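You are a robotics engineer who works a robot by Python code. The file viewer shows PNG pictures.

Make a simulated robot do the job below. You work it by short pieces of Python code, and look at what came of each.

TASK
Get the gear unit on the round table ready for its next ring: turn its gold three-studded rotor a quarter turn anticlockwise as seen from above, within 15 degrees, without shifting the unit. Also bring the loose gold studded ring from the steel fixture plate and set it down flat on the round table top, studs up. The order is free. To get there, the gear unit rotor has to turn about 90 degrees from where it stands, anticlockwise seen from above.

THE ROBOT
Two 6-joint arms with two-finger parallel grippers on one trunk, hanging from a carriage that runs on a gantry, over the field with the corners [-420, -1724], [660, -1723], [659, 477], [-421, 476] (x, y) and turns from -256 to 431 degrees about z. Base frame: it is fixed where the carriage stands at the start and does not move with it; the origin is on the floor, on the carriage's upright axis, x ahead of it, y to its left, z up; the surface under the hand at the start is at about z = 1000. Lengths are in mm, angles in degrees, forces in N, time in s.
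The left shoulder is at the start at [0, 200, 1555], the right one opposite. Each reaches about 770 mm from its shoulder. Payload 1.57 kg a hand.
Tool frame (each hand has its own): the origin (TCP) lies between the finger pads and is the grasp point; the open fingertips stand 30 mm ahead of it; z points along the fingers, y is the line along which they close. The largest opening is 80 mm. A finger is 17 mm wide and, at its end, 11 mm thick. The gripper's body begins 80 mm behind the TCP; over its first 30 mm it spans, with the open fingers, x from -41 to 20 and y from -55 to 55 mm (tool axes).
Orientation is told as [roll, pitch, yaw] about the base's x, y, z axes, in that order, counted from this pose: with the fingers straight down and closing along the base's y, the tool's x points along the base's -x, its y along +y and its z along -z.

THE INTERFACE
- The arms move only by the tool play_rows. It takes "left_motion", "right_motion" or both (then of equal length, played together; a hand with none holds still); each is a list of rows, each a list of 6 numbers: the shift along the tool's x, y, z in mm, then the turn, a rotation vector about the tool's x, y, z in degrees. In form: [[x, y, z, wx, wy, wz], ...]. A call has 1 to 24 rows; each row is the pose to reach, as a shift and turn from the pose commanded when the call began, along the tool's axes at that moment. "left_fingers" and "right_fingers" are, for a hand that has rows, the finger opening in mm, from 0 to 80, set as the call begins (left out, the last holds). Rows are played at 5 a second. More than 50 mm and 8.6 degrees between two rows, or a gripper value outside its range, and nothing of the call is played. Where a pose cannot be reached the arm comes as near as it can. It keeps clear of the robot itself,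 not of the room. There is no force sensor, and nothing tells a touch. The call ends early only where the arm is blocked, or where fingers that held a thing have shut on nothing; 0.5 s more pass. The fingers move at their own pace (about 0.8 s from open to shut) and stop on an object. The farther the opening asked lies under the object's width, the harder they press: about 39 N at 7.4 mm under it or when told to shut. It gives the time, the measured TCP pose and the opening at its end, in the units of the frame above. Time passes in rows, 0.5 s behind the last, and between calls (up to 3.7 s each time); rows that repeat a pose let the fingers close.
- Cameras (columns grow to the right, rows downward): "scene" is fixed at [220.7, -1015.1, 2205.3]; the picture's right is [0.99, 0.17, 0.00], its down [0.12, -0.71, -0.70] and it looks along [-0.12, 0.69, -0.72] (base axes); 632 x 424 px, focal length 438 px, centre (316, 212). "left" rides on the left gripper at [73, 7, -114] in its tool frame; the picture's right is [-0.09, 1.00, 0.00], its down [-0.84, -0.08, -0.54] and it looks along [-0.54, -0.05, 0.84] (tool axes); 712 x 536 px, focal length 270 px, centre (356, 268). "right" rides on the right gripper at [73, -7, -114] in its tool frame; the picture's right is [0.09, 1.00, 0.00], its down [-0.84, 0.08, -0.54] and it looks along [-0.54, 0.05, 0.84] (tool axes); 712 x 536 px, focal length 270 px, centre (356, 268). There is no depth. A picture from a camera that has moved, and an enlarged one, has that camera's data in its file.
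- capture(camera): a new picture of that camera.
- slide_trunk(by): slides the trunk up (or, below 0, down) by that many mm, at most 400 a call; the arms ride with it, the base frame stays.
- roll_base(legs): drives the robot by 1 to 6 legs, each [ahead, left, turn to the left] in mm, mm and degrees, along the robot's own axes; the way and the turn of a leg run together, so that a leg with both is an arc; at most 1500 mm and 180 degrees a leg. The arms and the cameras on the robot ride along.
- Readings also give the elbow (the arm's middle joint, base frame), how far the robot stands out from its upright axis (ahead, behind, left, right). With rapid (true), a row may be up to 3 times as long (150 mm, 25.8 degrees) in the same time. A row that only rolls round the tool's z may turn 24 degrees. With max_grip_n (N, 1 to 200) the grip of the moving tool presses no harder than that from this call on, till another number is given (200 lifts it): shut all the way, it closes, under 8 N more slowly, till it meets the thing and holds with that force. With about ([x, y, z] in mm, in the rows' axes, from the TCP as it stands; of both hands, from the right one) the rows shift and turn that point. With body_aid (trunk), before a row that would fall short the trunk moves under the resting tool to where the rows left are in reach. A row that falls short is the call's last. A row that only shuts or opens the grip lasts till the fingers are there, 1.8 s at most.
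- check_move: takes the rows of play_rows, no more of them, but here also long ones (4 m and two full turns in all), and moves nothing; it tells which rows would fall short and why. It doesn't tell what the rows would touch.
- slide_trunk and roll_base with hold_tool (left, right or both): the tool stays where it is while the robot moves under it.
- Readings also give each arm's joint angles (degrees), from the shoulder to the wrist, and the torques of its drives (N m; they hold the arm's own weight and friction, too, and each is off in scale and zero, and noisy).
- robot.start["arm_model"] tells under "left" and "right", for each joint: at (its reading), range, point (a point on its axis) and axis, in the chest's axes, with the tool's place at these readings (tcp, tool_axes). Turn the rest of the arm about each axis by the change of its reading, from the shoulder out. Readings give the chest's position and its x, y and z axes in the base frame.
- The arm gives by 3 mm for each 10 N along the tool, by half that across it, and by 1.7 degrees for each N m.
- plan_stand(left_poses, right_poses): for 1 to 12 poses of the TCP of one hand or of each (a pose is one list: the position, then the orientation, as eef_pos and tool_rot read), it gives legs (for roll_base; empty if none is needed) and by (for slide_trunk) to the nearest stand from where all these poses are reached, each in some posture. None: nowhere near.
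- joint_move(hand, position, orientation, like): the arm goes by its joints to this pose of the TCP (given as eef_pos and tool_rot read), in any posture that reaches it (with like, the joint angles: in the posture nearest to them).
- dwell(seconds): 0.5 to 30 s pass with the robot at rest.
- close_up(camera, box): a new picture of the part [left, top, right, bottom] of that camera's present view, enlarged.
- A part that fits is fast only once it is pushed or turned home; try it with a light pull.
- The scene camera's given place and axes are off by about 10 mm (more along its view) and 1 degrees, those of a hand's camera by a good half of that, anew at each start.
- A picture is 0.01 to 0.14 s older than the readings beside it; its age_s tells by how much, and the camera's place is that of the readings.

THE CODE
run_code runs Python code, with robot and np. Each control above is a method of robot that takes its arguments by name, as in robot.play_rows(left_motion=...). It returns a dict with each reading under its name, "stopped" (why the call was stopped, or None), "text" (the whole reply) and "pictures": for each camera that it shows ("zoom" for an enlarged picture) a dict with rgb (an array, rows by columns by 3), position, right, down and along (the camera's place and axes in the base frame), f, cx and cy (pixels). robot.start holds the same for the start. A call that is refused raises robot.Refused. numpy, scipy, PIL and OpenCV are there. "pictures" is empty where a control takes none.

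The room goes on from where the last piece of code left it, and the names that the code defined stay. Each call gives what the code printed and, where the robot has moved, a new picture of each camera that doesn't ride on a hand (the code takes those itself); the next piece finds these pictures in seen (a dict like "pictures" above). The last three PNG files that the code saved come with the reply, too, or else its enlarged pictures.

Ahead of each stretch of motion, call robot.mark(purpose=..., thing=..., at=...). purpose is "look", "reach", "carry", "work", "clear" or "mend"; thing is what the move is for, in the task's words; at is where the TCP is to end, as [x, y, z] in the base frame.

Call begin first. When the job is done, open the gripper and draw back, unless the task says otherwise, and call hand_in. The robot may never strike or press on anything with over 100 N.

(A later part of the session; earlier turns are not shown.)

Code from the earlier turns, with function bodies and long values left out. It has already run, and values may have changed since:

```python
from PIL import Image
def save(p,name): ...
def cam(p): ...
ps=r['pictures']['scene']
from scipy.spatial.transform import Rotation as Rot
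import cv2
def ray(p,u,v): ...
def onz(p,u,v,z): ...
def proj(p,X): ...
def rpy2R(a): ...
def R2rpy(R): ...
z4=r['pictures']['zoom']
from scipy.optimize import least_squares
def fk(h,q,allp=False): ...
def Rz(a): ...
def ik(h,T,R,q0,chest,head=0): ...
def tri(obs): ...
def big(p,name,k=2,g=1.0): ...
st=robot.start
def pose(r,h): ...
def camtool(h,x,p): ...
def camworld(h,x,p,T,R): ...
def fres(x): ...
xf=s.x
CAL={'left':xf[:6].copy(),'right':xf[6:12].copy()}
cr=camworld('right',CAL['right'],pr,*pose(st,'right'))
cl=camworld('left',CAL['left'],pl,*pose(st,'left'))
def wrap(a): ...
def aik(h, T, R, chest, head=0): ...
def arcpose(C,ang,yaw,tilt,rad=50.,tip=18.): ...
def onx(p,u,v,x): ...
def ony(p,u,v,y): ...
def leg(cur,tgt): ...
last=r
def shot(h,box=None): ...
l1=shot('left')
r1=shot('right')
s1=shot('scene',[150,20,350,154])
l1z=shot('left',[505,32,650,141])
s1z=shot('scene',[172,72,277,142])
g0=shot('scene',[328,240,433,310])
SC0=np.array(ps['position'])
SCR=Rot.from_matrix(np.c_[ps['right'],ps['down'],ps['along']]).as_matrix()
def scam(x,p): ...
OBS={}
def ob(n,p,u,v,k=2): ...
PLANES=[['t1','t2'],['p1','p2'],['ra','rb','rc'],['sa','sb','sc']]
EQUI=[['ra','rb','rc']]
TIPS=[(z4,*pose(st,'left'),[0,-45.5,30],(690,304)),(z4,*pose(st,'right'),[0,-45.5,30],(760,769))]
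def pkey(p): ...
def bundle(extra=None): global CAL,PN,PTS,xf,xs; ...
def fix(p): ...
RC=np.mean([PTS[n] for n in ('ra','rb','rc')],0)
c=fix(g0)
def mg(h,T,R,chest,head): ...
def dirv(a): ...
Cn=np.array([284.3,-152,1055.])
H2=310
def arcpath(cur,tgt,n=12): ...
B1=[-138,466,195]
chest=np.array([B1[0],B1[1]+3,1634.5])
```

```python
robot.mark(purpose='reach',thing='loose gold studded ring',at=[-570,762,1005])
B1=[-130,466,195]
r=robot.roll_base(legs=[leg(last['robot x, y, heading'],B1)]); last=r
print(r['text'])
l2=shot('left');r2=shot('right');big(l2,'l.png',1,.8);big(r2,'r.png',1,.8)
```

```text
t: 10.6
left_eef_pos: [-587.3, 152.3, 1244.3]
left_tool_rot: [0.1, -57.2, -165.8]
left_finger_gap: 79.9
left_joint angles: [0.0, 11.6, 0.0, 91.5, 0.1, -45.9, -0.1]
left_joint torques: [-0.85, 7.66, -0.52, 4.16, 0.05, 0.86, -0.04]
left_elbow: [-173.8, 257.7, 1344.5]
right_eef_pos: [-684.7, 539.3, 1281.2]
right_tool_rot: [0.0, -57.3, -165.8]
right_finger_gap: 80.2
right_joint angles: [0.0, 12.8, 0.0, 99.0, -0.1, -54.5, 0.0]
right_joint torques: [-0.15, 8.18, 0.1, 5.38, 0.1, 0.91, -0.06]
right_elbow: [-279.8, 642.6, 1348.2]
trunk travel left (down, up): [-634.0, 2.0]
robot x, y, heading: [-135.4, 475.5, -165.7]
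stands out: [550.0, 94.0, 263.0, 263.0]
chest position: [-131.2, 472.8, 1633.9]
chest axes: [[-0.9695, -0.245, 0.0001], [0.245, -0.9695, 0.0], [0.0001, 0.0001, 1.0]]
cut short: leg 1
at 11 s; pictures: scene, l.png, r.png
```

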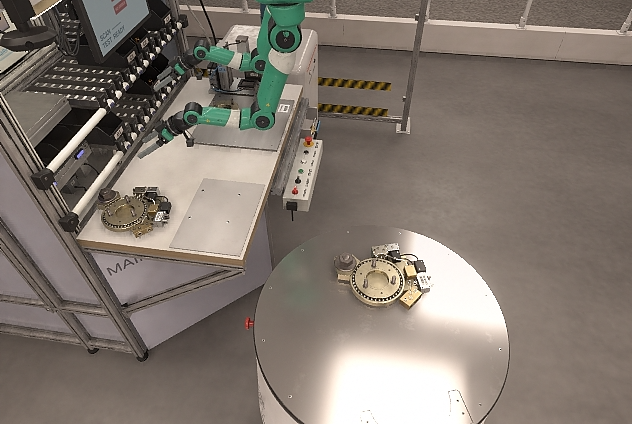

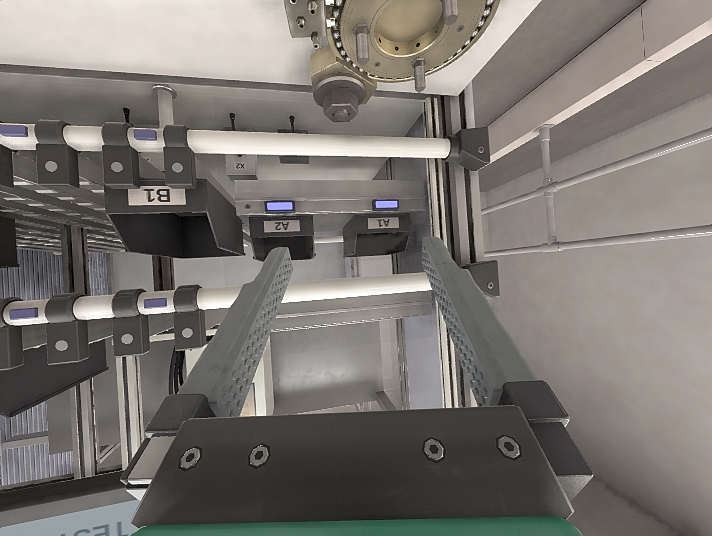

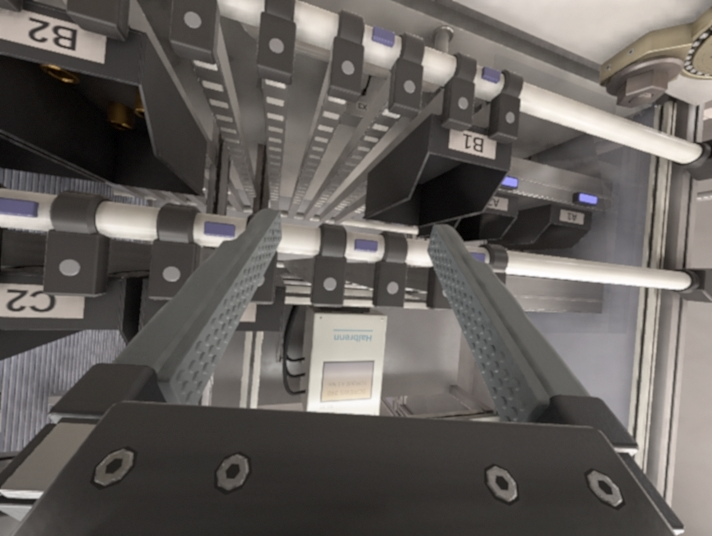

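```python
def chest_of(r):
    a=r['chest axes'][0]; return np.array(r['chest position']), np.degrees(np.arctan2(a[1],a[0]))
def rows_of(poses,base):
    T0,R0_=base
    return [[float(v) for v in np.r_[R0_.T@(T-T0),np.degrees(Rot.from_matrix(R0_.T@R).as_rotvec())]] for T,R in poses]
def steps(poses,base):
    P=[base]+list(poses)
    return max(np.linalg.norm(a[0]-b[0]) for a,b in zip(P,P[1:])), max(np.degrees(Rot.from_matrix(a[1].T@b[1]).magnitude()) for a,b in zip(P,P[1:]))
def ease(n):
    t=np.arange(1,n+1)/n; return .5*t+.5*(3*t*t-2*t**3)
def jpath(h,T,R,n):
    ch,hd=chest_of(last);q0=np.array(last[h+'_joint angles'])
    q1=[x for x in aik(h,T,R,ch,hd) if x[0][5]<0][0][0]
    def W(q): t,r=fk(h,q); return ch+Rz(hd)@t, Rz(hd)@r
    T0,R0_=pose(last,h);e0=T0-W(q0)[0];e1=T-W(q1)[0];out=[]
    for s in ease(n):
        t,r=W(q0+(q1-q0)*s);out.append((t+e0*(1-s)+e1*s,r))
    out[-1]=(np.array(T,float),R);print('q1',q1);return out
def lpath(a,b,n):
    w=Rot.from_matrix(a[1].T@b[1]).as_rotvec()
    return [(a[0]+(b[0]-a[0])*s,a[1]@Rot.from_rotvec(w*s).as_matrix()) for s in ease(n)]
yaw=146
G=np.r_[RC[:2],983]+55.5*dirv(yaw+90);Rg=rpy2R([0,-18,yaw]);Tg=G-23*Rg[:,2]
Rp=rpy2R([0,-33,yaw]);Tp=G+[0,0,64]-23*Rp[:,2]
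ch,hd=chest_of(last);print(Tg,Tp,mg('right',Tg,Rg,ch,hd),mg('right',Tp,Rp,ch,hd))
P=jpath('right',Tp,Rp,12);b=pose(last,'right');print(steps(P,b))
for T,R in P: print(T,R2rpy(R),'cam',T+R@[73,-7,-114])
print(robot.check_move(right_motion=rows_of(P+lpath((Tp,Rp),(Tg,Rg),6),b))['text'])
```

```text
[-571.2  762.1 1004.9] [-566.7  759.1 1066.3] 8.183538289071844 4.580076020589537
q1 [ 19.    5.6   0.   72.6 -20.1 -50.4  38.2]
(np.float64(35.02875573820504), np.float64(5.620053159616971))
[-684.   552.  1268.6] [   1.   -55.8 -169.1] cam [-553.   586.3 1272.2]
[-682.1  568.9 1251.9] [   2.2  -53.8 -173.4] cam [-549.5  595.7 1260.2]
[-678.4  589.1 1232.2] [   3.3  -51.4 -178.2] cam [-544.7  606.9 1245.9]
[-672.2  611.7 1210.4] [  4.  -48.8 176.8] cam [-538.3  619.2 1230.1]
[-663.3  635.4 1187.6] [  4.3 -46.1 171.8] cam [-530.3  632.  1213.5]
[-651.8  659.3 1164.7] [  4.2 -43.4 166.9] cam [-520.9  644.7 1196.7]
[-638.   682.3 1142.6] [  3.8 -40.9 162.3] cam [-510.4  656.7 1180.4]
[-622.7  703.5 1122.1] [  3.1 -38.7 158. ] cam [-499.2  667.7 1165. ]
[-606.7  722.3 1103.7] [  2.3 -36.7 154.1] cam [-487.9  677.4 1151.1]
[-591.2  738.  1088. ] [  1.4 -35.1 150.7] cam [-477.2  685.3 1139. ]
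[-577.5  750.3 1075.4] [  0.6 -33.9 148. ] cam [-467.8  691.5 1129.3]
[-566.7  759.1 1066.3] [  0. -33. 146.] cam [-460.6  695.9 1122.1]
every row is in reach
at 11 s; pictures: scene
```

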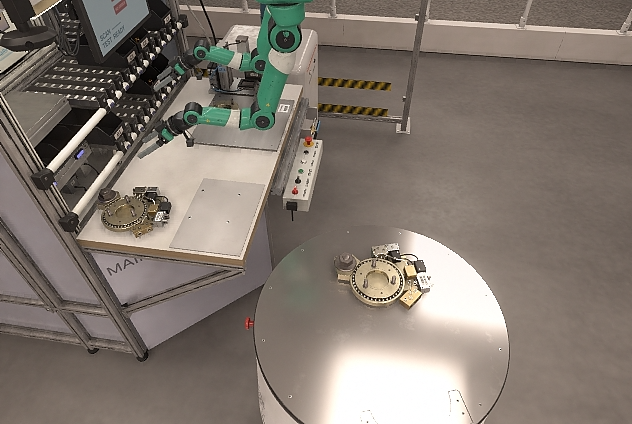

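```python
CMD={}
def go(h,poses,fingers=None,base=None,**kw):
    global last
    b=base or CMD.get(h) or pose(last,h)
    a={h+'_motion':rows_of(poses,b)}
    if fingers is not None: a[h+'_fingers']=fingers
    r=robot.play_rows(**a,**kw); last=r; CMD[h]=poses[-1]
    T,R=pose(r,h)
    print('stopped',r['stopped'],'t',r['t'],'pos',T,'rot',r[h+'_tool_rot'],'err',T-poses[-1][0],np.degrees(Rot.from_matrix(R@poses[-1][1].T).as_rotvec()),'gap',r[h+'_finger_gap'],'q',r[h+'_joint angles'],'tau',r[h+'_joint torques'],'chest',r['chest position'])
    if r['stopped'] or 'short' in r['text']: print(r['text']); CMD.pop(h)
    return r
robot.mark(purpose='reach',thing='loose gold studded ring',at=[float(v) for v in Tg])
go('right',P,64)
r3=shot('right');big(r3,'r.png',2,.8)
u,v=proj(r3,RC);print(u,v)
r3z=shot('right',[u-150,v-100,u+150,v+126]);big(r3z,'rz.png',2,.8)
```

```text
stopped None t 13.5 pos [-565.5  759.6 1067.4] rot [0.3, -33.0, 145.7] err [1.2 0.5 1.1] [-0.2  0.1 -0.1] gap 63.8 q [19.0, 5.2, 0.0, 73.3, -20.2, -50.6, 38.4] tau [-0.75, 6.55, 0.04, 4.32, -0.35, 0.35, 0.01] chest [-131.0, 472.8, 1633.9]
270.4453423101881 144.62628253945434
at 14 s; pictures: scene, r.png, rz.png
```

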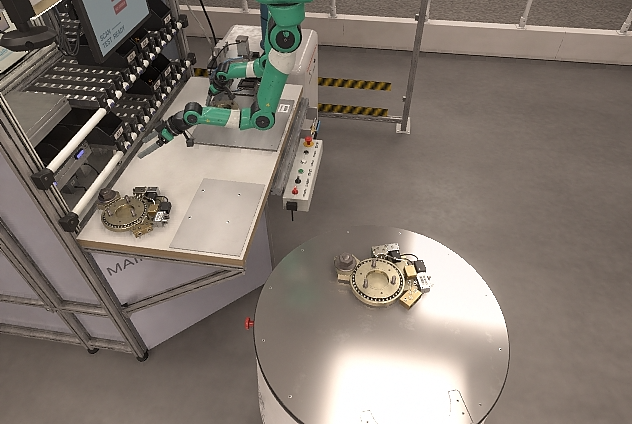

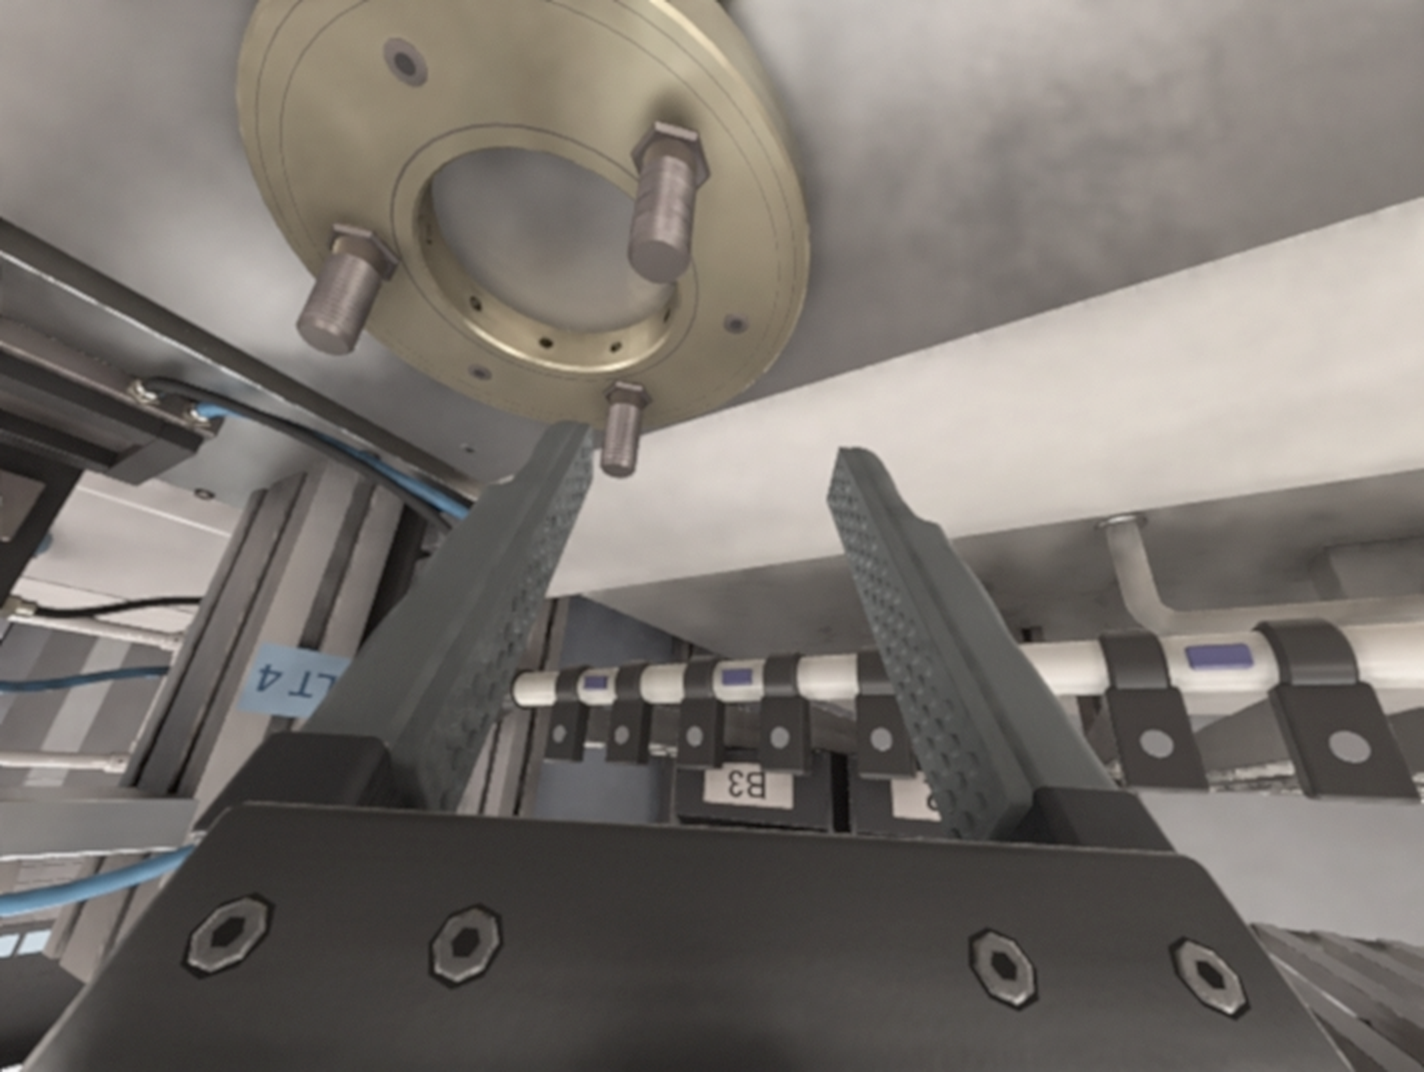

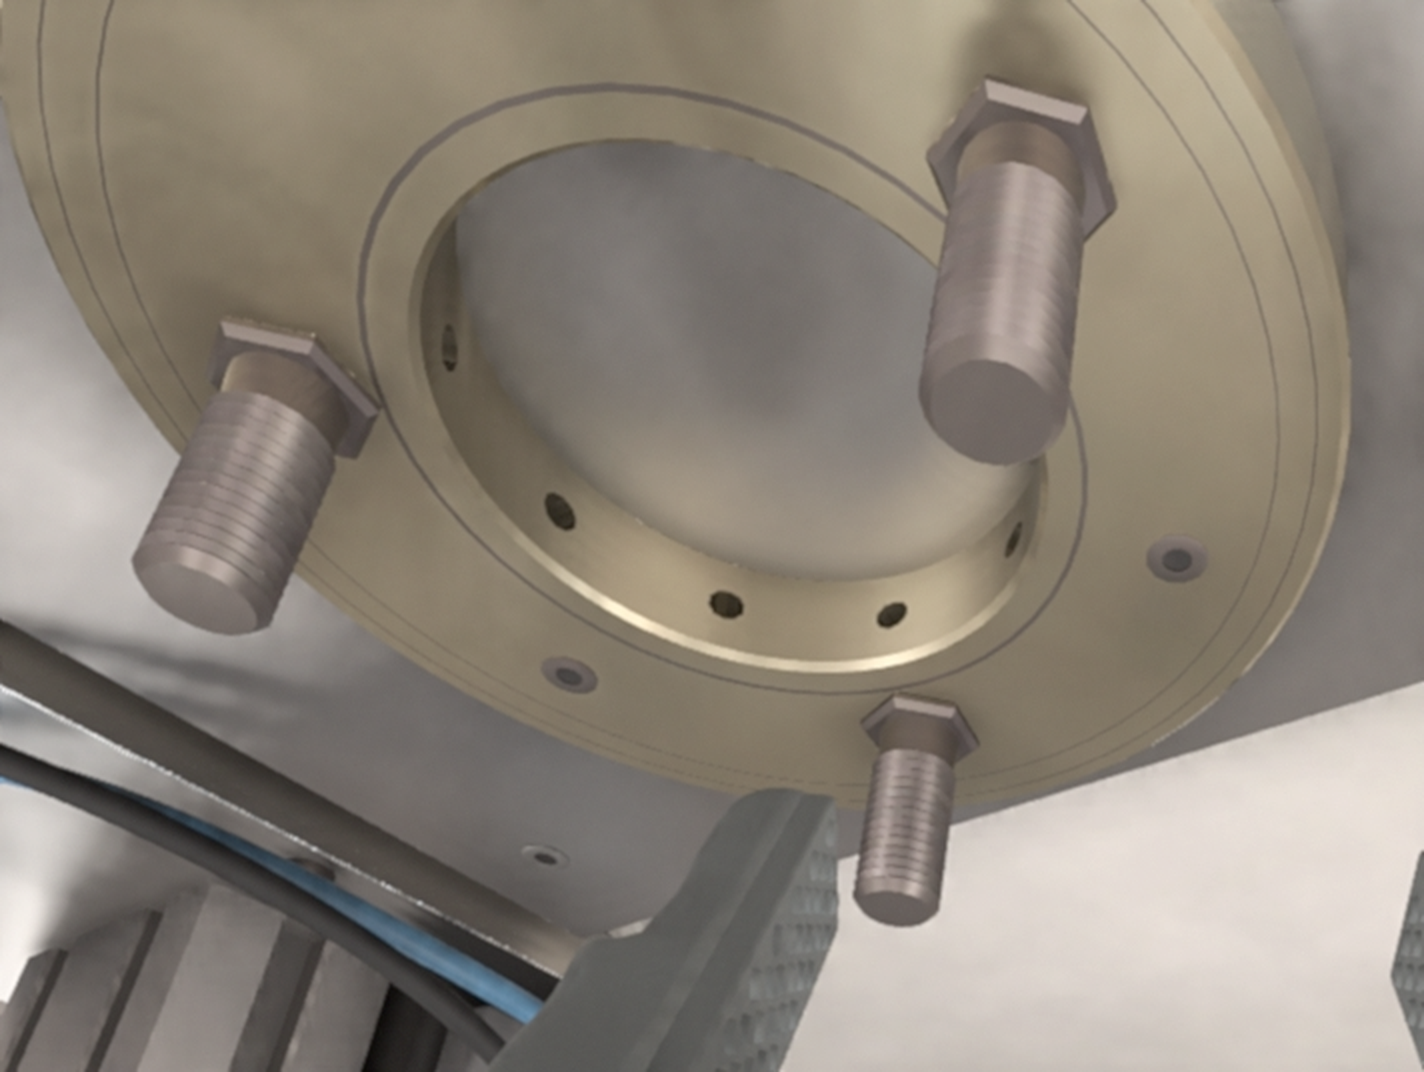

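```python
ob('ra',r3,405,62);ob('rb',r3z,569,675);ob('rc',r3z,1177,558);ob('p2',r3z,545,856)
ob('sa',r3z,203,598);ob('sb',r3z,897,908);ob('sc',r3z,993,412)
# stud tops in the far scene picture were only roughly picked
for n in ('sa','sb','sc'): OBS[n]=[o for o in OBS[n] if o[0] is not s1z]
EQUI.append(['sa','sb','sc'])
bundle()
RC=np.mean([PTS[n] for n in ('ra','rb','rc')],0);SCn=np.mean([PTS[n] for n in ('sa','sb','sc')],0)
print('ring top centre',RC,SCn,np.linalg.norm(PTS['ra']-RC),[ (np.linalg.norm((PTS[n]-SCn)[:2]),np.degrees(np.arctan2(*(PTS[n]-SCn)[1::-1]))) for n in ('sa','sb','sc')])
print(PN)
```

```text
rms 0.6473096799573982 max 3.305738338970059 {'left': array([ 0.61, -4.94, -5.55,  0.59,  0.23, -0.76]), 'right': array([ 1.14,  2.21, 15.67, -0.07,  0.13, -0.19])} [  4.34 -14.4   -6.71  -0.26   0.06   0.58]
t1 [ 661.6 -328.5  999.4] [2.  1.4 1.3] [0.3, 0.7]
t2 [ 640.1 -140.7  999.3] [1.4 0.9 1.2] [0.6, 0.4, 0.1]
p1 [-243.3  938.2  969.6] [1.5 2.2 1.2] [0.3, 0.3]
p2 [-613.5  937.3  969.6] [1.5 1.8 1.2] [0.2, 0.3, 0.3]
bc [-202.9 1136.4  955.9] [3.4 6.3 3.4] [1.3, 1.0, 1.1]
cf [-487.2 1020.3 1241.3] [2.1 2.7 1.4] [0.2, 0.1, 0.1]
lt [-602.2 1006.4 1087.8] [2.3 2.9 1.7] [0.2, 0.3, 0.3]
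ra [-492.   796.5  987.1] [0.7 0.9 0.8] [0.2, 0.2, 0.6]
rb [-564.1  862.6  986.9] [0.9 1.  0.8] [0.6, 0.7, 0.4]
rc [-585.4  767.3  987.1] [0.9 0.9 0.8] [0.5, 0.2, 0.6]
sa [-513.5  848.  1021.6] [0.8 1.1 0.8] [0.9, 0.7]
sb [-600.6  822.  1019.7] [1.1 1.  0.9] [0.3, 1.0]
sc [-534.6  758.8 1020.6] [0.8 0.8 0.8] [0.4, 0.6]
ring top centre [-547.2  808.8  987. ] [-549.6  809.6 1020.6] 56.473035078474474 [(np.float64(52.72203645841848), np.float64(46.79053356087044)), (np.float64(52.538995527427716), np.float64(166.30973599816684)), (np.float64(53.01276671295831), np.float64(-73.62077405238017))]
{('left', np.float64(-165.4), np.float64(578.0), np.float64(1243.6)): array([-0.2, -0.5, -0.2, -0. , -0. ,  0.1]), ('left', np.float64(519.7), np.float64(199.7), np.float64(1164.7)): array([-0.3, -0.1, -0.1,  0. ,  0. , -0.1]), ('right', np.float64(-565.5), np.float64(759.6), np.float64(1067.4)): array([ 0.1,  0.4,  0.2, -0.1,  0. ,  0. ]), ('right', np.float64(227.5), np.float64(648.1), np.float64(1281.3)): array([ 0.1,  0. ,  0. ,  0. , -0. , -0. ]), ('right', np.float64(518.9), np.float64(-199.0), np.float64(1201.5)): array([ 0.1,  0.2,  0.1,  0.1, -0. , -0. ])}
at 14 s; pictures: none, as the robot has not moved
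```

```python
def tria(obs,z):
    S=np.array([onz(c,u/2,v/2,z) for c,u,v in obs]);return S.mean(0),np.linalg.norm(S-np.roll(S,1,0),axis=1),np.degrees(np.arctan2(*(S-S.mean(0))[:,1::-1].T))
for nm,F in (('ba',fix),('pre',lambda p:p)):
    a,b_,c=F(r3),F(r3z),F(l1z)
    for z in (987,989):
        print(nm,'R scr',tria([(a,405,62),(b_,569,675),(b_,1177,558)],z),'\n    stud',tria([(b_,203,598),(b_,897,908),(b_,993,412)],z+35))
        print(nm,'L scr',tria([(c,373,569),(c,435,823),(c,1116,446)],z),'\n    stud',tria([(c,254,974),(c,850,881),(c,887,632)],z+35))
print(r3z['raw'],r3['raw'])
def overlay(c,curves,name,k=2,g=.8):
    a=(255*(np.asarray(c['rgb'])/255.)**g).astype(np.uint8);a=cv2.resize(a,None,fx=k,fy=k,interpolation=cv2.INTER_LANCZOS4)
    for X in curves:
        for u,v in np.atleast_2d(proj(c,X))*k: cv2.circle(a,(int(round(u)),int(round(v))),2,(255,0,0),-1)
    Image.fromarray(a).save(name)
def circ(C,r_,dz=0,n=72): return np.array([np.array(C)+r_*dirv(a)+[0,0,dz] for a in np.linspace(0,360,n,endpoint=False)])
overlay(fix(r3z),[circ(RC,74.7,-1.2),circ(RC,37,-1.2),circ(RC,37,-18),circ(RC,74.7,-18)],'o.png')
```

```text
ba R scr (array([-547.2,  809. ,  987. ]), array([98.2, 97.8, 97.7]), array([ -12.5,  107.4, -132.8])) 
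    stud (array([-548.1,  808.1, 1022. ]), array([91.9, 88.5, 88.2]), array([ 48.6, 167.5, -74. ]))
ba L scr (array([-547.1,  808.7,  987. ]), array([97.5, 97.1, 97.4]), array([ -12.3,  107.4, -132.5])) 
    stud (array([-547. ,  807.5, 1022. ]), array([93. , 88. , 88.3]), array([ 49.7, 167.8, -73.8]))
ba R scr (array([-546.1,  807.4,  989. ]), array([96.7, 96.3, 96.2]), array([ -12.5,  107.4, -132.8])) 
    stud (array([-546.6,  806. , 1024. ]), array([90. , 86.7, 86.4]), array([ 48.6, 167.5, -74. ]))
ba L scr (array([-543.9,  805.8,  989. ]), array([96.7, 96.3, 96.6]), array([ -12.3,  107.4, -132.5])) 
    stud (array([-543.3,  804.1, 1024. ]), array([92.1, 87.2, 87.5]), array([ 49.7, 167.8, -73.8]))
pre R scr (array([-547.2,  808.5,  987. ]), array([97.7, 97.6, 97.5]), array([ -12.8,  107.2, -133. ])) 
    stud (array([-548. ,  807.5, 1022. ]), array([91.5, 88.1, 88.1]), array([ 48.3, 167.1, -74.2]))
pre L scr (array([-550.6,  816.9,  987. ]), array([98.3, 99.4, 99.1]), array([ -12.8,  107.7, -132.2])) 
    stud (array([-551.1,  816.1, 1022. ]), array([94.8, 89. , 90.6]), array([ 50.1, 167.4, -73.5]))
pre R scr (array([-546.1,  807. ,  989. ]), array([96.3, 96.2, 96. ]), array([ -12.8,  107.2, -133. ])) 
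    stud (array([-546.5,  805.4, 1024. ]), array([89.6, 86.3, 86.2]), array([ 48.3, 167.1, -74.2]))
pre L scr (array([-547.4,  813.9,  989. ]), array([97.5, 98.6, 98.3]), array([ -12.8,  107.7, -132.2])) 
    stud (array([-547.3,  812.6, 1024. ]), array([93.9, 88.2, 89.8]), array([ 50.1, 167.4, -73.5]))
{'position': array([-460.1,  694.8, 1123.6]), 'right': array([-0.5, -0.9, -0. ]), 'down': array([-0.4,  0.2,  0.9]), 'along': array([-0.8,  0.5, -0.4]), 'f': 641.1, 'cx': 560.0, 'cy': 531.3, 'age_s': 0.087} {'position': array([-460.1,  694.8, 1123.6]), 'right': array([-0.5, -0.9, -0. ]), 'down': array([-0.4,  0.2,  0.9]), 'along': array([-0.8,  0.5, -0.4]), 'f': 270.3, 'cx': 356.0, 'cy': 268.0, 'age_s': 0.087}
at 14 s; pictures: o.png
```

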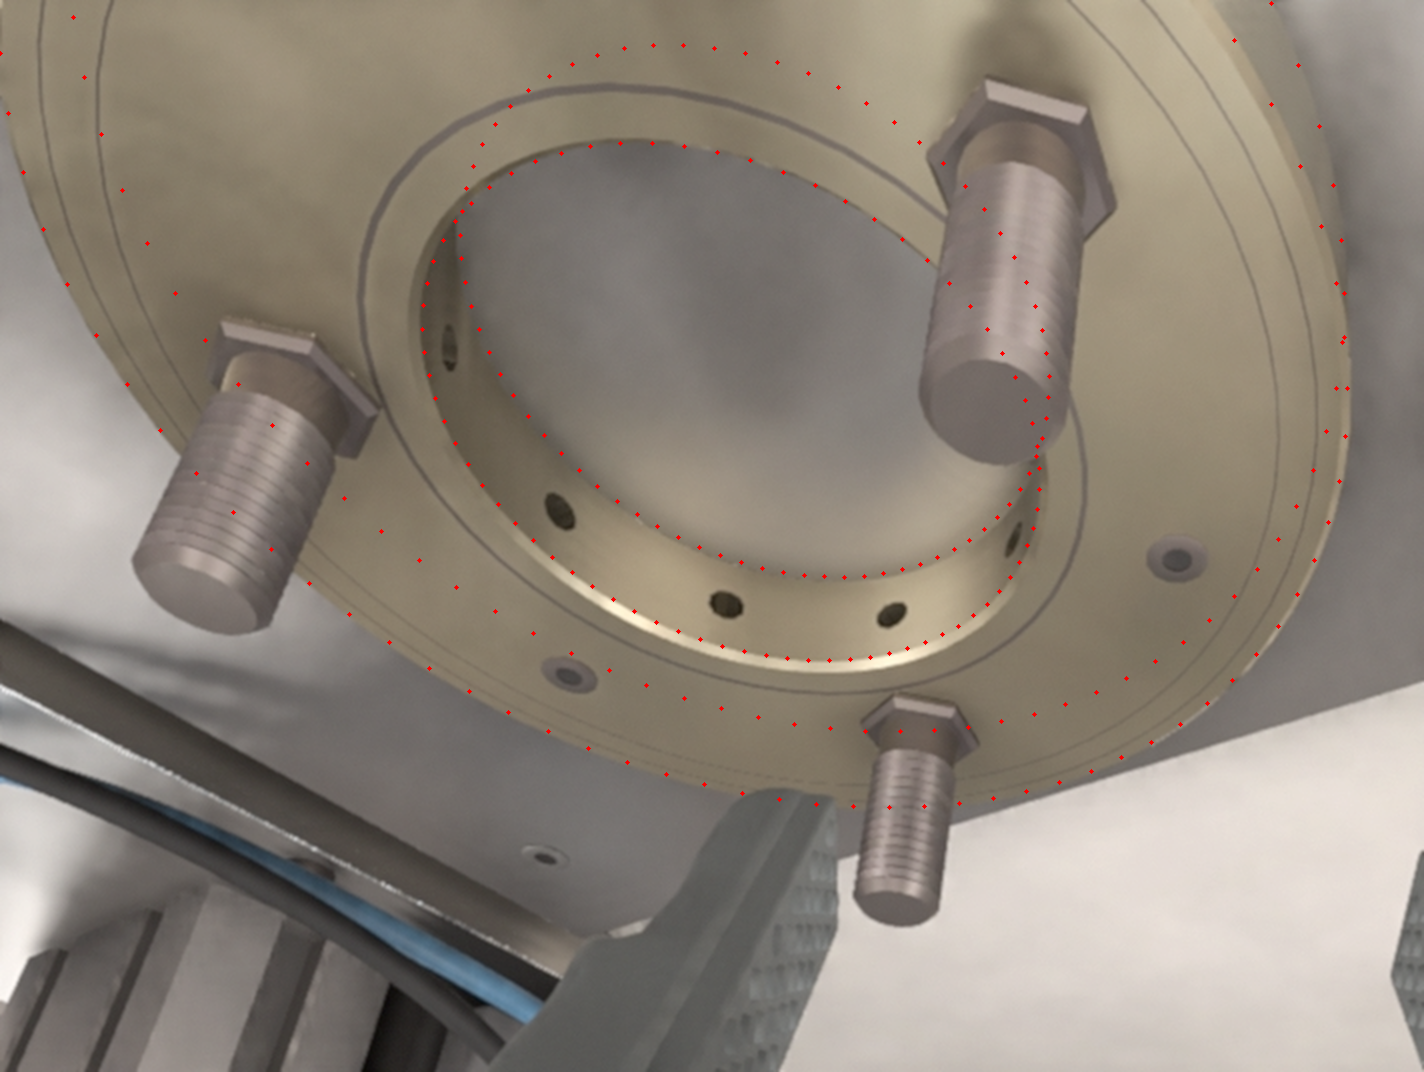

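```python
EQUI.pop();bundle()
RC=np.mean([PTS[n] for n in ('ra','rb','rc')],0);print(RC)
zpl=RC[2]-18
yaw=144;Rg=rpy2R([0,-18,yaw])
G=np.r_[RC[:2],zpl+2.5+8.5*np.sin(np.radians(18))+6.5*np.cos(np.radians(18))]+55.3*dirv(yaw+90);Tg=G-23.5*Rg[:,2];print(G,Tg)
P=lpath(CMD['right'],(Tg,Rg),7);ch,hd=chest_of(last)
for T,R in P:
    tips=np.array([T+R@[x,y,30] for x in (-8.5,8.5) for y in (-43,-32,32)]);print(T,round(mg('right',T,R,ch,hd),1),tips[:,2].min().round(1),np.linalg.norm(tips[:,:2]-RC[:2],axis=1))
assert abs(RC[2]-988)<2.5
go('right',P)
r4=shot('right');big(r4,'r.png',2,.8)
```

```text
rms 0.5014198294803898 max 2.262292407156925 {'left': array([ 0.67, -4.92, -5.53,  0.6 ,  0.21, -0.74]), 'right': array([ 1.14,  2.22, 15.68, -0.07,  0.12, -0.22])} [  4.85 -14.78  -6.62  -0.27   0.05   0.61]
t1 [ 661.6 -328.6  999.4] [2.  1.4 1.2] [0.4, 0.8]
t2 [ 640.  -140.8  999.2] [1.4 0.9 1.2] [0.6, 0.3, 0.1]
p1 [-243.1  938.2  969.7] [1.5 2.2 1.2] [0.3, 0.2]
p2 [-613.5  937.5  969.7] [1.5 1.7 1.1] [0.2, 0.3, 0.2]
bc [-202.7 1136.7  955.6] [3.4 6.3 3.4] [1.2, 0.9, 1.1]
cf [-486.8 1020.4 1241.4] [2.1 2.7 1.4] [0.2, 0.1, 0.1]
lt [-602.  1006.5 1087.9] [2.3 2.9 1.7] [0.2, 0.2, 0.3]
ra [-491.9  796.5  987.4] [0.7 0.9 0.7] [0.1, 0.2, 0.4]
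rb [-563.8  862.4  987.2] [0.9 1.  0.8] [0.3, 0.6, 0.3]
rc [-585.   767.2  987.4] [0.9 0.9 0.8] [0.2, 0.2, 0.3]
sa [-513.7  848.8 1021.3] [0.8 1.  0.7] [1.0, 0.4]
sb [-597.9  820.  1021.2] [1.2 1.1 0.8] [0.4, 0.4]
sc [-534.   758.3 1021.3] [0.7 0.8 0.7] [0.2, 0.2]
[-546.9  808.7  987.3]
[-579.4  764.   980.6] [-573.5  759.7 1003. ]
[-567.4  759.1 1060. ] 4.6 1030.0 [15.4 23.8 85.4  9.9 20.7 84.6]
[-568.4  759.2 1051. ] 4.9 1020.6 [15.5 24.1 85.8 10.4 21.2 85. ]
[-569.5  759.3 1040.3] 5.5 1009.6 [15.6 24.4 86.3 11.1 21.8 85.6]
[-570.7  759.5 1029. ] 6.8 998.1 [15.7 24.7 86.7 11.9 22.5 86.1]
[-571.9  759.6 1018.3] 8.8 987.2 [15.8 25.  87.2 12.6 23.1 86.7]
[-572.8  759.6 1009.3] 11.8 978.1 [15.9 25.2 87.6 13.3 23.7 87.2]
[-573.5  759.7 1003. ] 2.6 971.8 [15.9 25.4 87.9 13.7 24.1 87.5]
stopped None t 15.4 pos [-572.5  759.9 1004. ] rot [0.1, -18.3, 144.2] err [1.  0.2 1. ] [0.1 0.3 0.2] gap 63.9 q [23.0, 26.8, 0.0, 28.2, -12.8, -39.3, 35.8] tau [-0.4, 9.83, 0.18, 3.19, -0.05, 0.3, 0.01] chest [-130.9, 472.9, 1633.9]
at 15 s; pictures: scene, r.png
```

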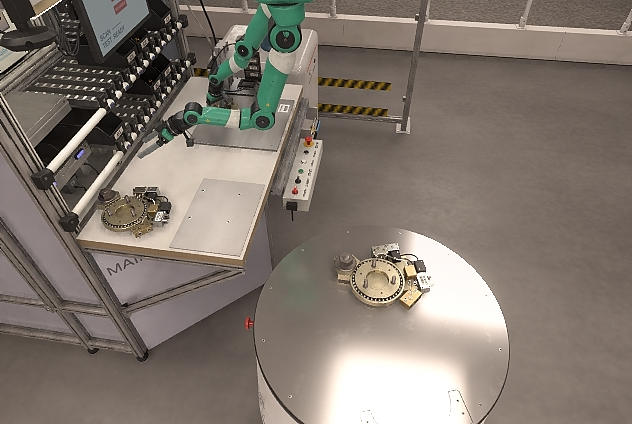

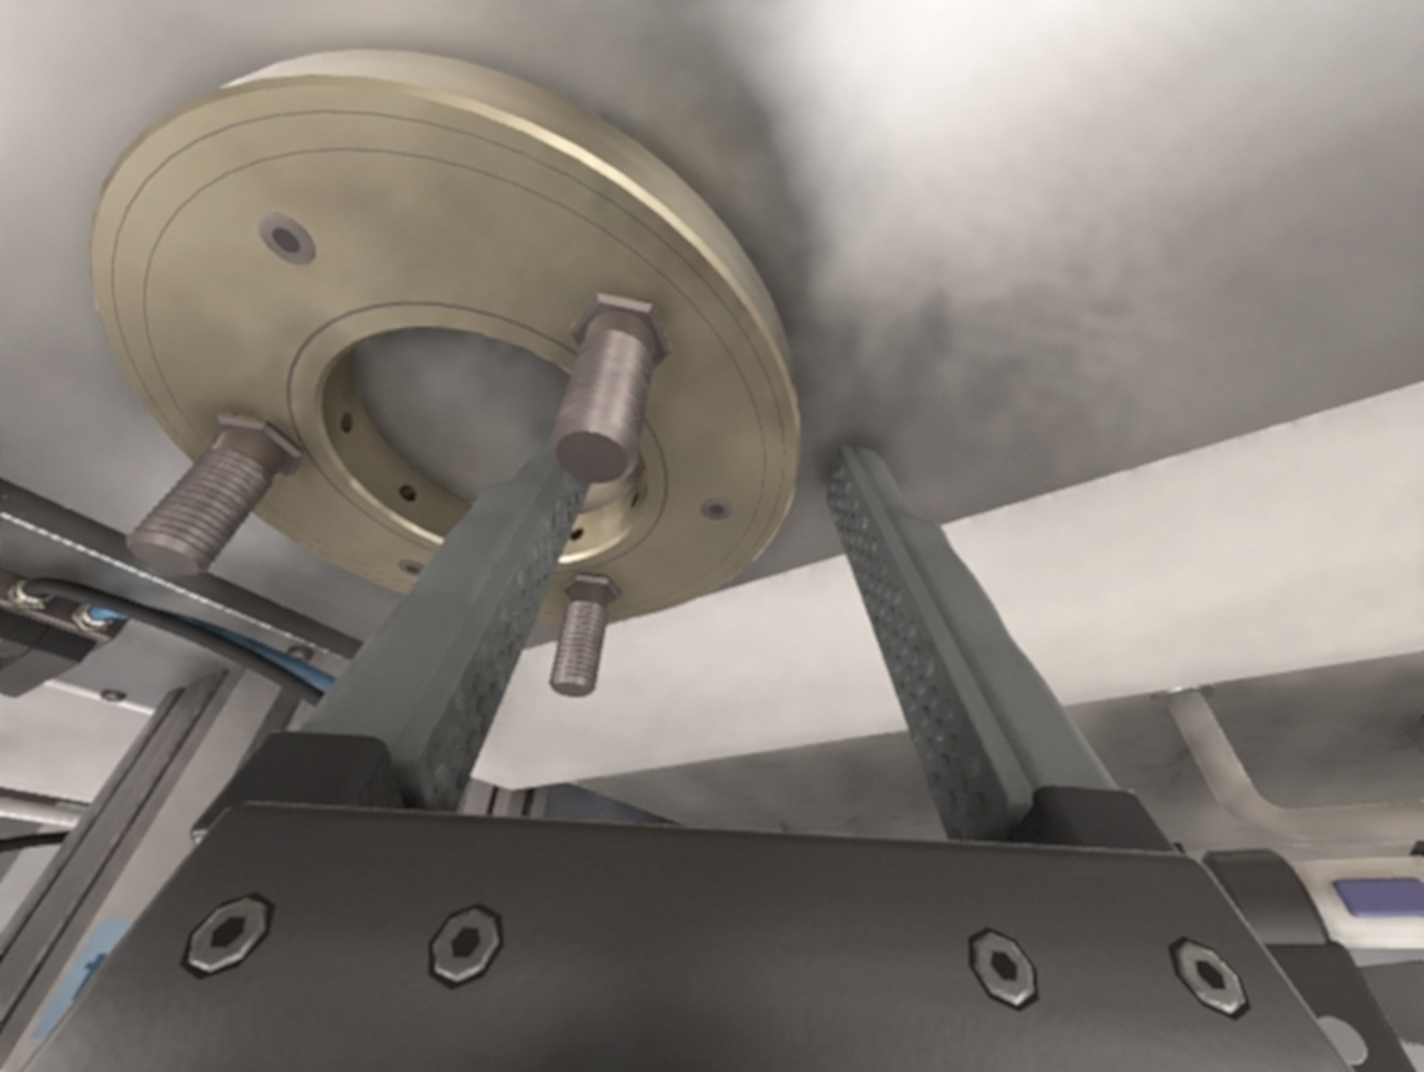

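```python
ob('ra',r4,286,239);ob('rb',r4,412,568);ob('rc',r4,716,509);ob('sc',r4,592,457);ob('sb',r4,572,688);ob('sa',r4,166,557)
bundle()
RC=np.mean([PTS[n] for n in ('ra','rb','rc')],0);print(RC)
go('right',[(Tg+[0,0,-.7],Rg)],0)
r5=shot('right');big(r5,'r.png',2,.8)
```

```text
rms 0.5046031445644178 max 2.2395387681872876 {'left': array([ 0.65, -4.95, -5.52,  0.58,  0.22, -0.75]), 'right': array([ 1.13,  2.2 , 15.7 , -0.08,  0.13, -0.21])} [  4.83 -14.31  -6.16  -0.25   0.05   0.6 ]
t1 [ 661.6 -328.5  999.5] [2.  1.4 1.2] [0.4, 0.8]
t2 [ 640.  -140.7  999.3] [1.4 0.9 1.2] [0.6, 0.4, 0.1]
p1 [-243.   937.8  970.2] [1.5 2.1 1.1] [0.4, 0.2]
p2 [-612.9  936.9  970.3] [1.4 1.6 1.1] [0.2, 0.3, 0.3]
bc [-202.5 1136.   956.2] [3.5 6.4 3.4] [1.4, 1.0, 1.2]
cf [-486.5 1019.9 1241.7] [2.  2.7 1.3] [0.2, 0.1, 0.1]
lt [-601.5 1006.  1088.3] [2.2 2.8 1.6] [0.1, 0.2, 0.3]
ra [-491.4  796.1  987.9] [0.6 0.6 0.7] [0.2, 0.2, 0.3, 0.3]
rb [-563.2  861.9  987.7] [0.8 0.7 0.7] [0.4, 0.6, 0.1, 0.5]
rc [-584.4  766.8  987.8] [0.8 0.6 0.7] [0.2, 0.2, 0.3, 0.4]
sa [-513.2  848.2 1021.7] [0.7 0.7 0.6] [1.2, 0.5, 0.2]
sb [-597.4  819.5 1021.6] [1.  0.9 0.7] [0.4, 0.3, 0.4]
sc [-533.4  757.8 1021.7] [0.7 0.5 0.7] [0.2, 0.2, 0.5]
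[-546.4  808.3  987.8]
stopped None t 16.2 pos [-572.7  759.9 1004. ] rot [0.0, -18.1, 143.9] err [0.8 0.2 1.7] [ 0.1  0.1 -0.1] gap 38.5 q [22.9, 27.3, 0.0, 27.2, -13.2, -39.0, 36.5] tau [-0.57, 8.81, 0.01, 2.97, -0.23, 0.38, -0.1] chest [-130.9, 472.9, 1634.0]
at 16 s; pictures: scene, r.png
```

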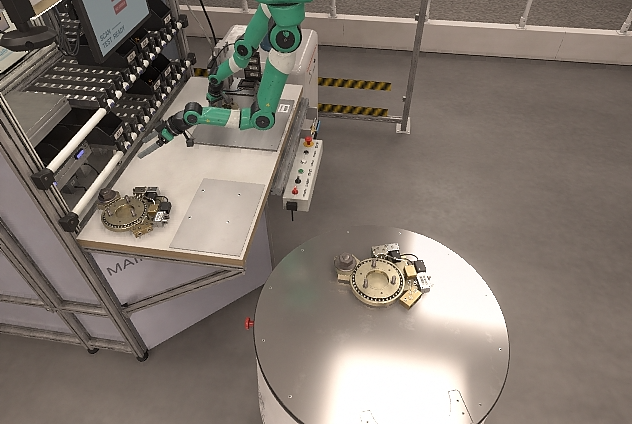

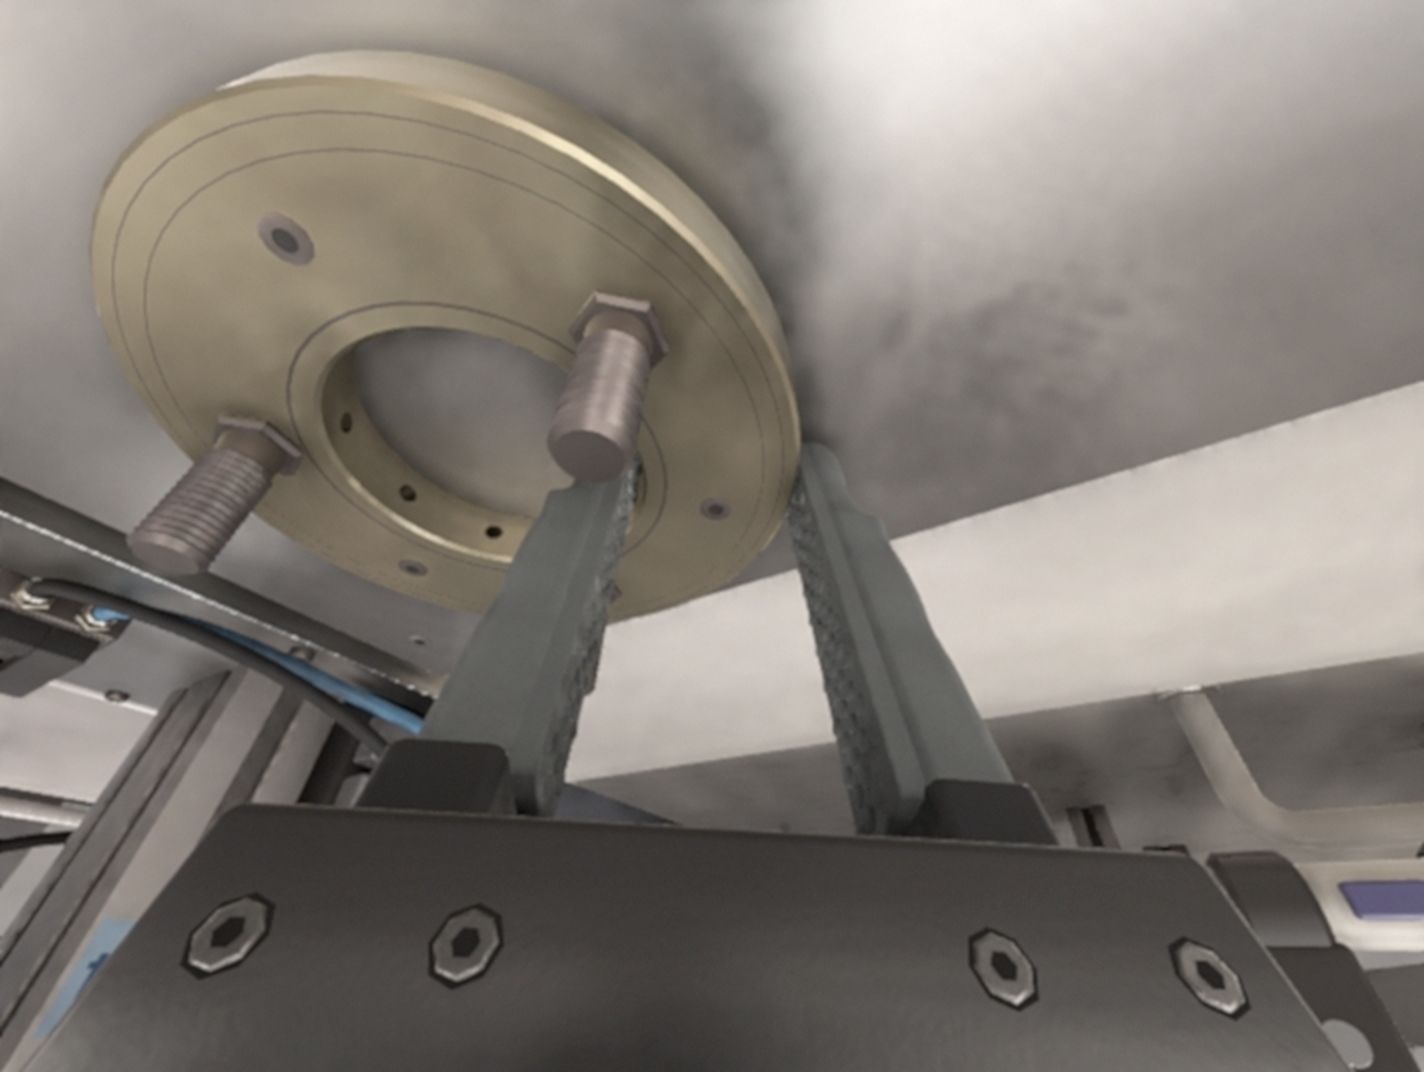

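```python
T5,R5=pose(last,'right')
RING_T={n:R5.T@(PTS[n]-T5) for n in ('ra','rb','rc','sa','sb','sc')}
robot.mark(purpose='carry',thing='loose gold studded ring',at=[161,-353,1034])
go('right',lpath(CMD['right'],(Tg+[-6,0,24],rpy2R([0,-19,146])),4))
r6=shot('right');big(r6,'r.png',2,.8)
```

```text
stopped None t 17.5 pos [-575.2  757.8 1022.2] rot [1.0, -18.7, 145.3] err [ 4.3 -1.9 -4.8] [-1.   0.3 -0.4] gap 39.0 q [23.5, 20.8, 0.0, 45.0, -9.2, -48.6, 30.2] tau [-0.59, 16.35, 0.06, 8.56, -1.45, 1.29, -0.26] chest [-130.3, 472.5, 1634.2]
at 17 s; pictures: scene, r.png
```

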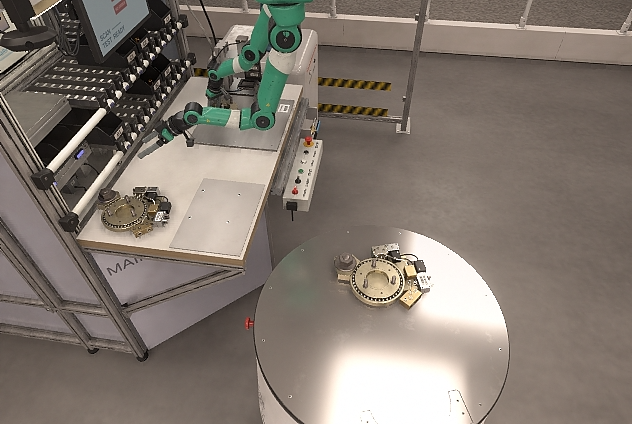

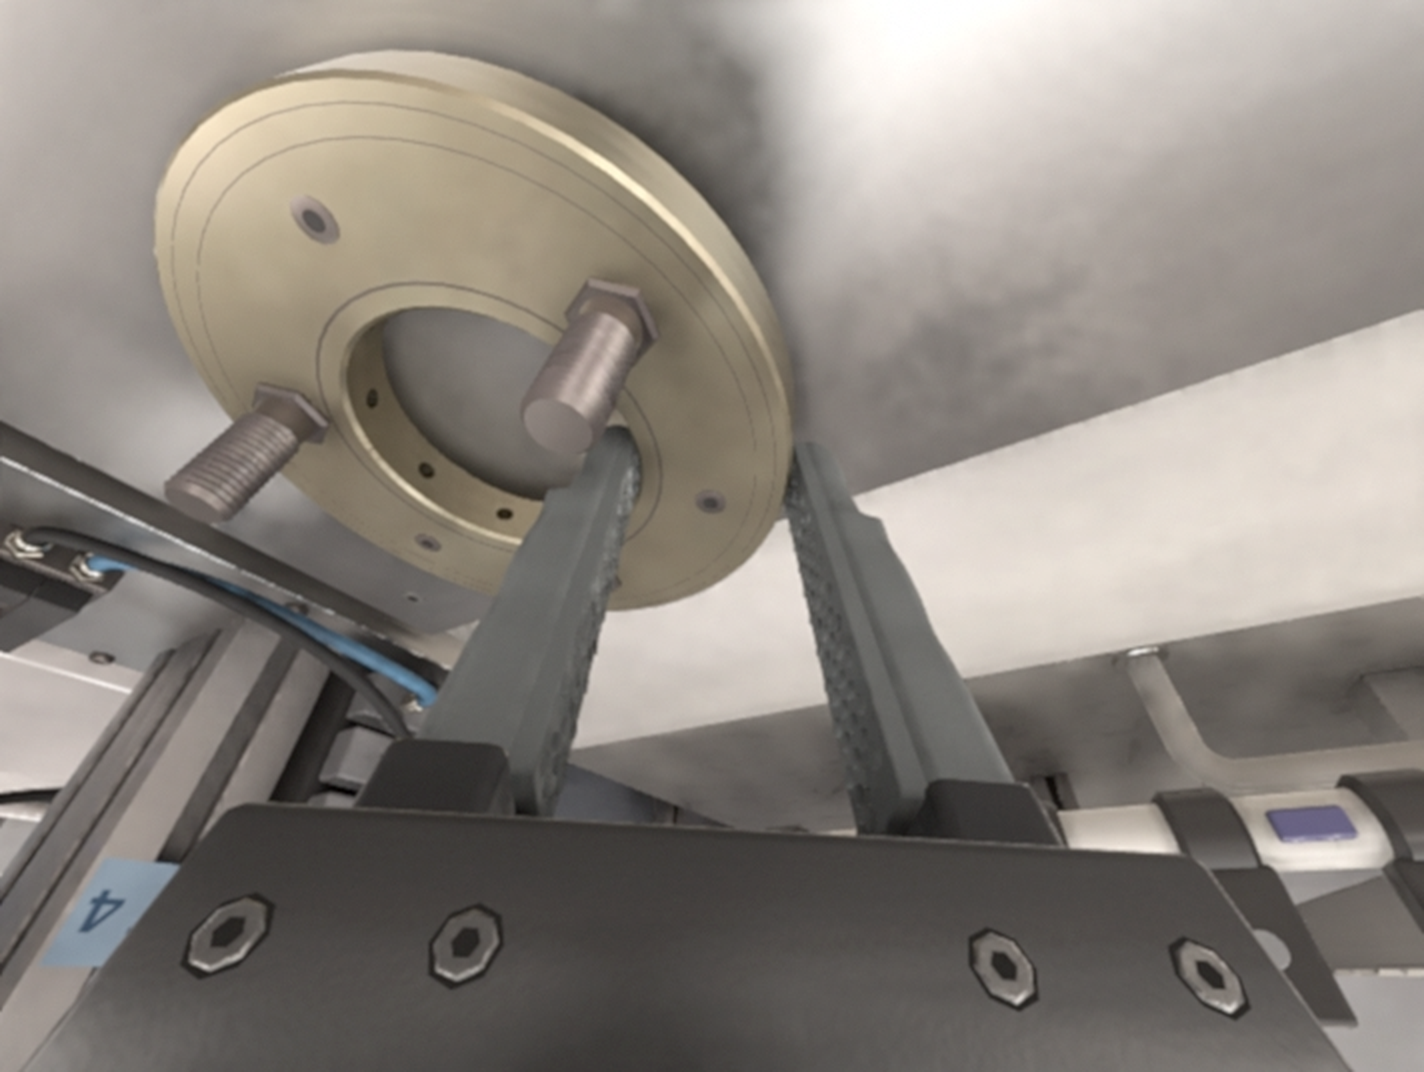

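```python
RM={n:PTS[n]-RC for n in ('ra','rb','rc','sa','sb','sc')}
def ringpose(c,obs,x0=None):
    if x0 is None:
        Rw=c['R']@R5.T; x0=np.r_[c['T']+Rw@(RC-T5),Rot.from_matrix(Rw).as_rotvec()]
    def f(x): return np.ravel([proj(c,x[:3]+Rot.from_rotvec(x[3:]).apply(RM[n]))-np.array(uv)/2 for n,uv in obs.items()])
    s=least_squares(f,x0);C=s.x[:3];Rr=Rot.from_rotvec(s.x[3:]).as_matrix()
    low=(C+circ([0,0,0],74.5,-18)@Rr.T)[:,2]
    print('ring',C,'normal',(Rr[:,2]*100),'tilt',round(np.degrees(np.arccos(Rr[2,2])),1),'bottom z',low.min().round(1),low.max().round(1),'res',abs(s.fun).max().round(2),'in tool',c['R'].T@(C-c['T']),np.degrees(Rot.from_matrix(c['R'].T@Rr@R5).as_rotvec()))
    return C,Rr
ringpose(r5,dict(ra=(285,240),rb=(412,568),rc=(715,509),sa=(166,557),sc=(587,455)))
C6,Rr6=ringpose(r6,dict(ra=(314,220),rb=(428,543),rc=(710,501),sa=(196,503),sc=(554,427)))
for y in (-19.5,19.5):
    for x in (8.5,-8.5):
        q=Rr6.T@(r6['T']+r6['R']@[x,y,30]-C6);print(x,y,np.hypot(*q[:2]).round(1),q[2].round(1))
r6b=shot('right');print(np.abs(r6b['rgb'].astype(int)-r6['rgb']).mean());big(r6b,'r.png',2,.8)
s6=shot('scene',[172,72,277,142]);big(s6,'s.png',2,.8)
```

```text
ring [-546.   808.3  988.1] normal [  0.5  -0.2 100. ] tilt 0.3 bottom z 969.7 970.5 res 0.23 in tool [ -1.7 -54.9  17.2] [-0.1 -0.3 -0.1]
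ring [-550.8  808.4  996.6] normal [10.1  9.5 99. ] tilt 8.0 bottom z 968.5 989.1 res 0.59 in tool [ -0.1 -56.   26. ] [-6.9 -1.2  0.9]
8.5 -19.5 36.2 -10.6
-8.5 -19.5 37.2 -5.7
8.5 19.5 74.6 -15.2
-8.5 19.5 75.4 -10.3
6.722900595337917
at 17 s; pictures: r.png, s.png
```

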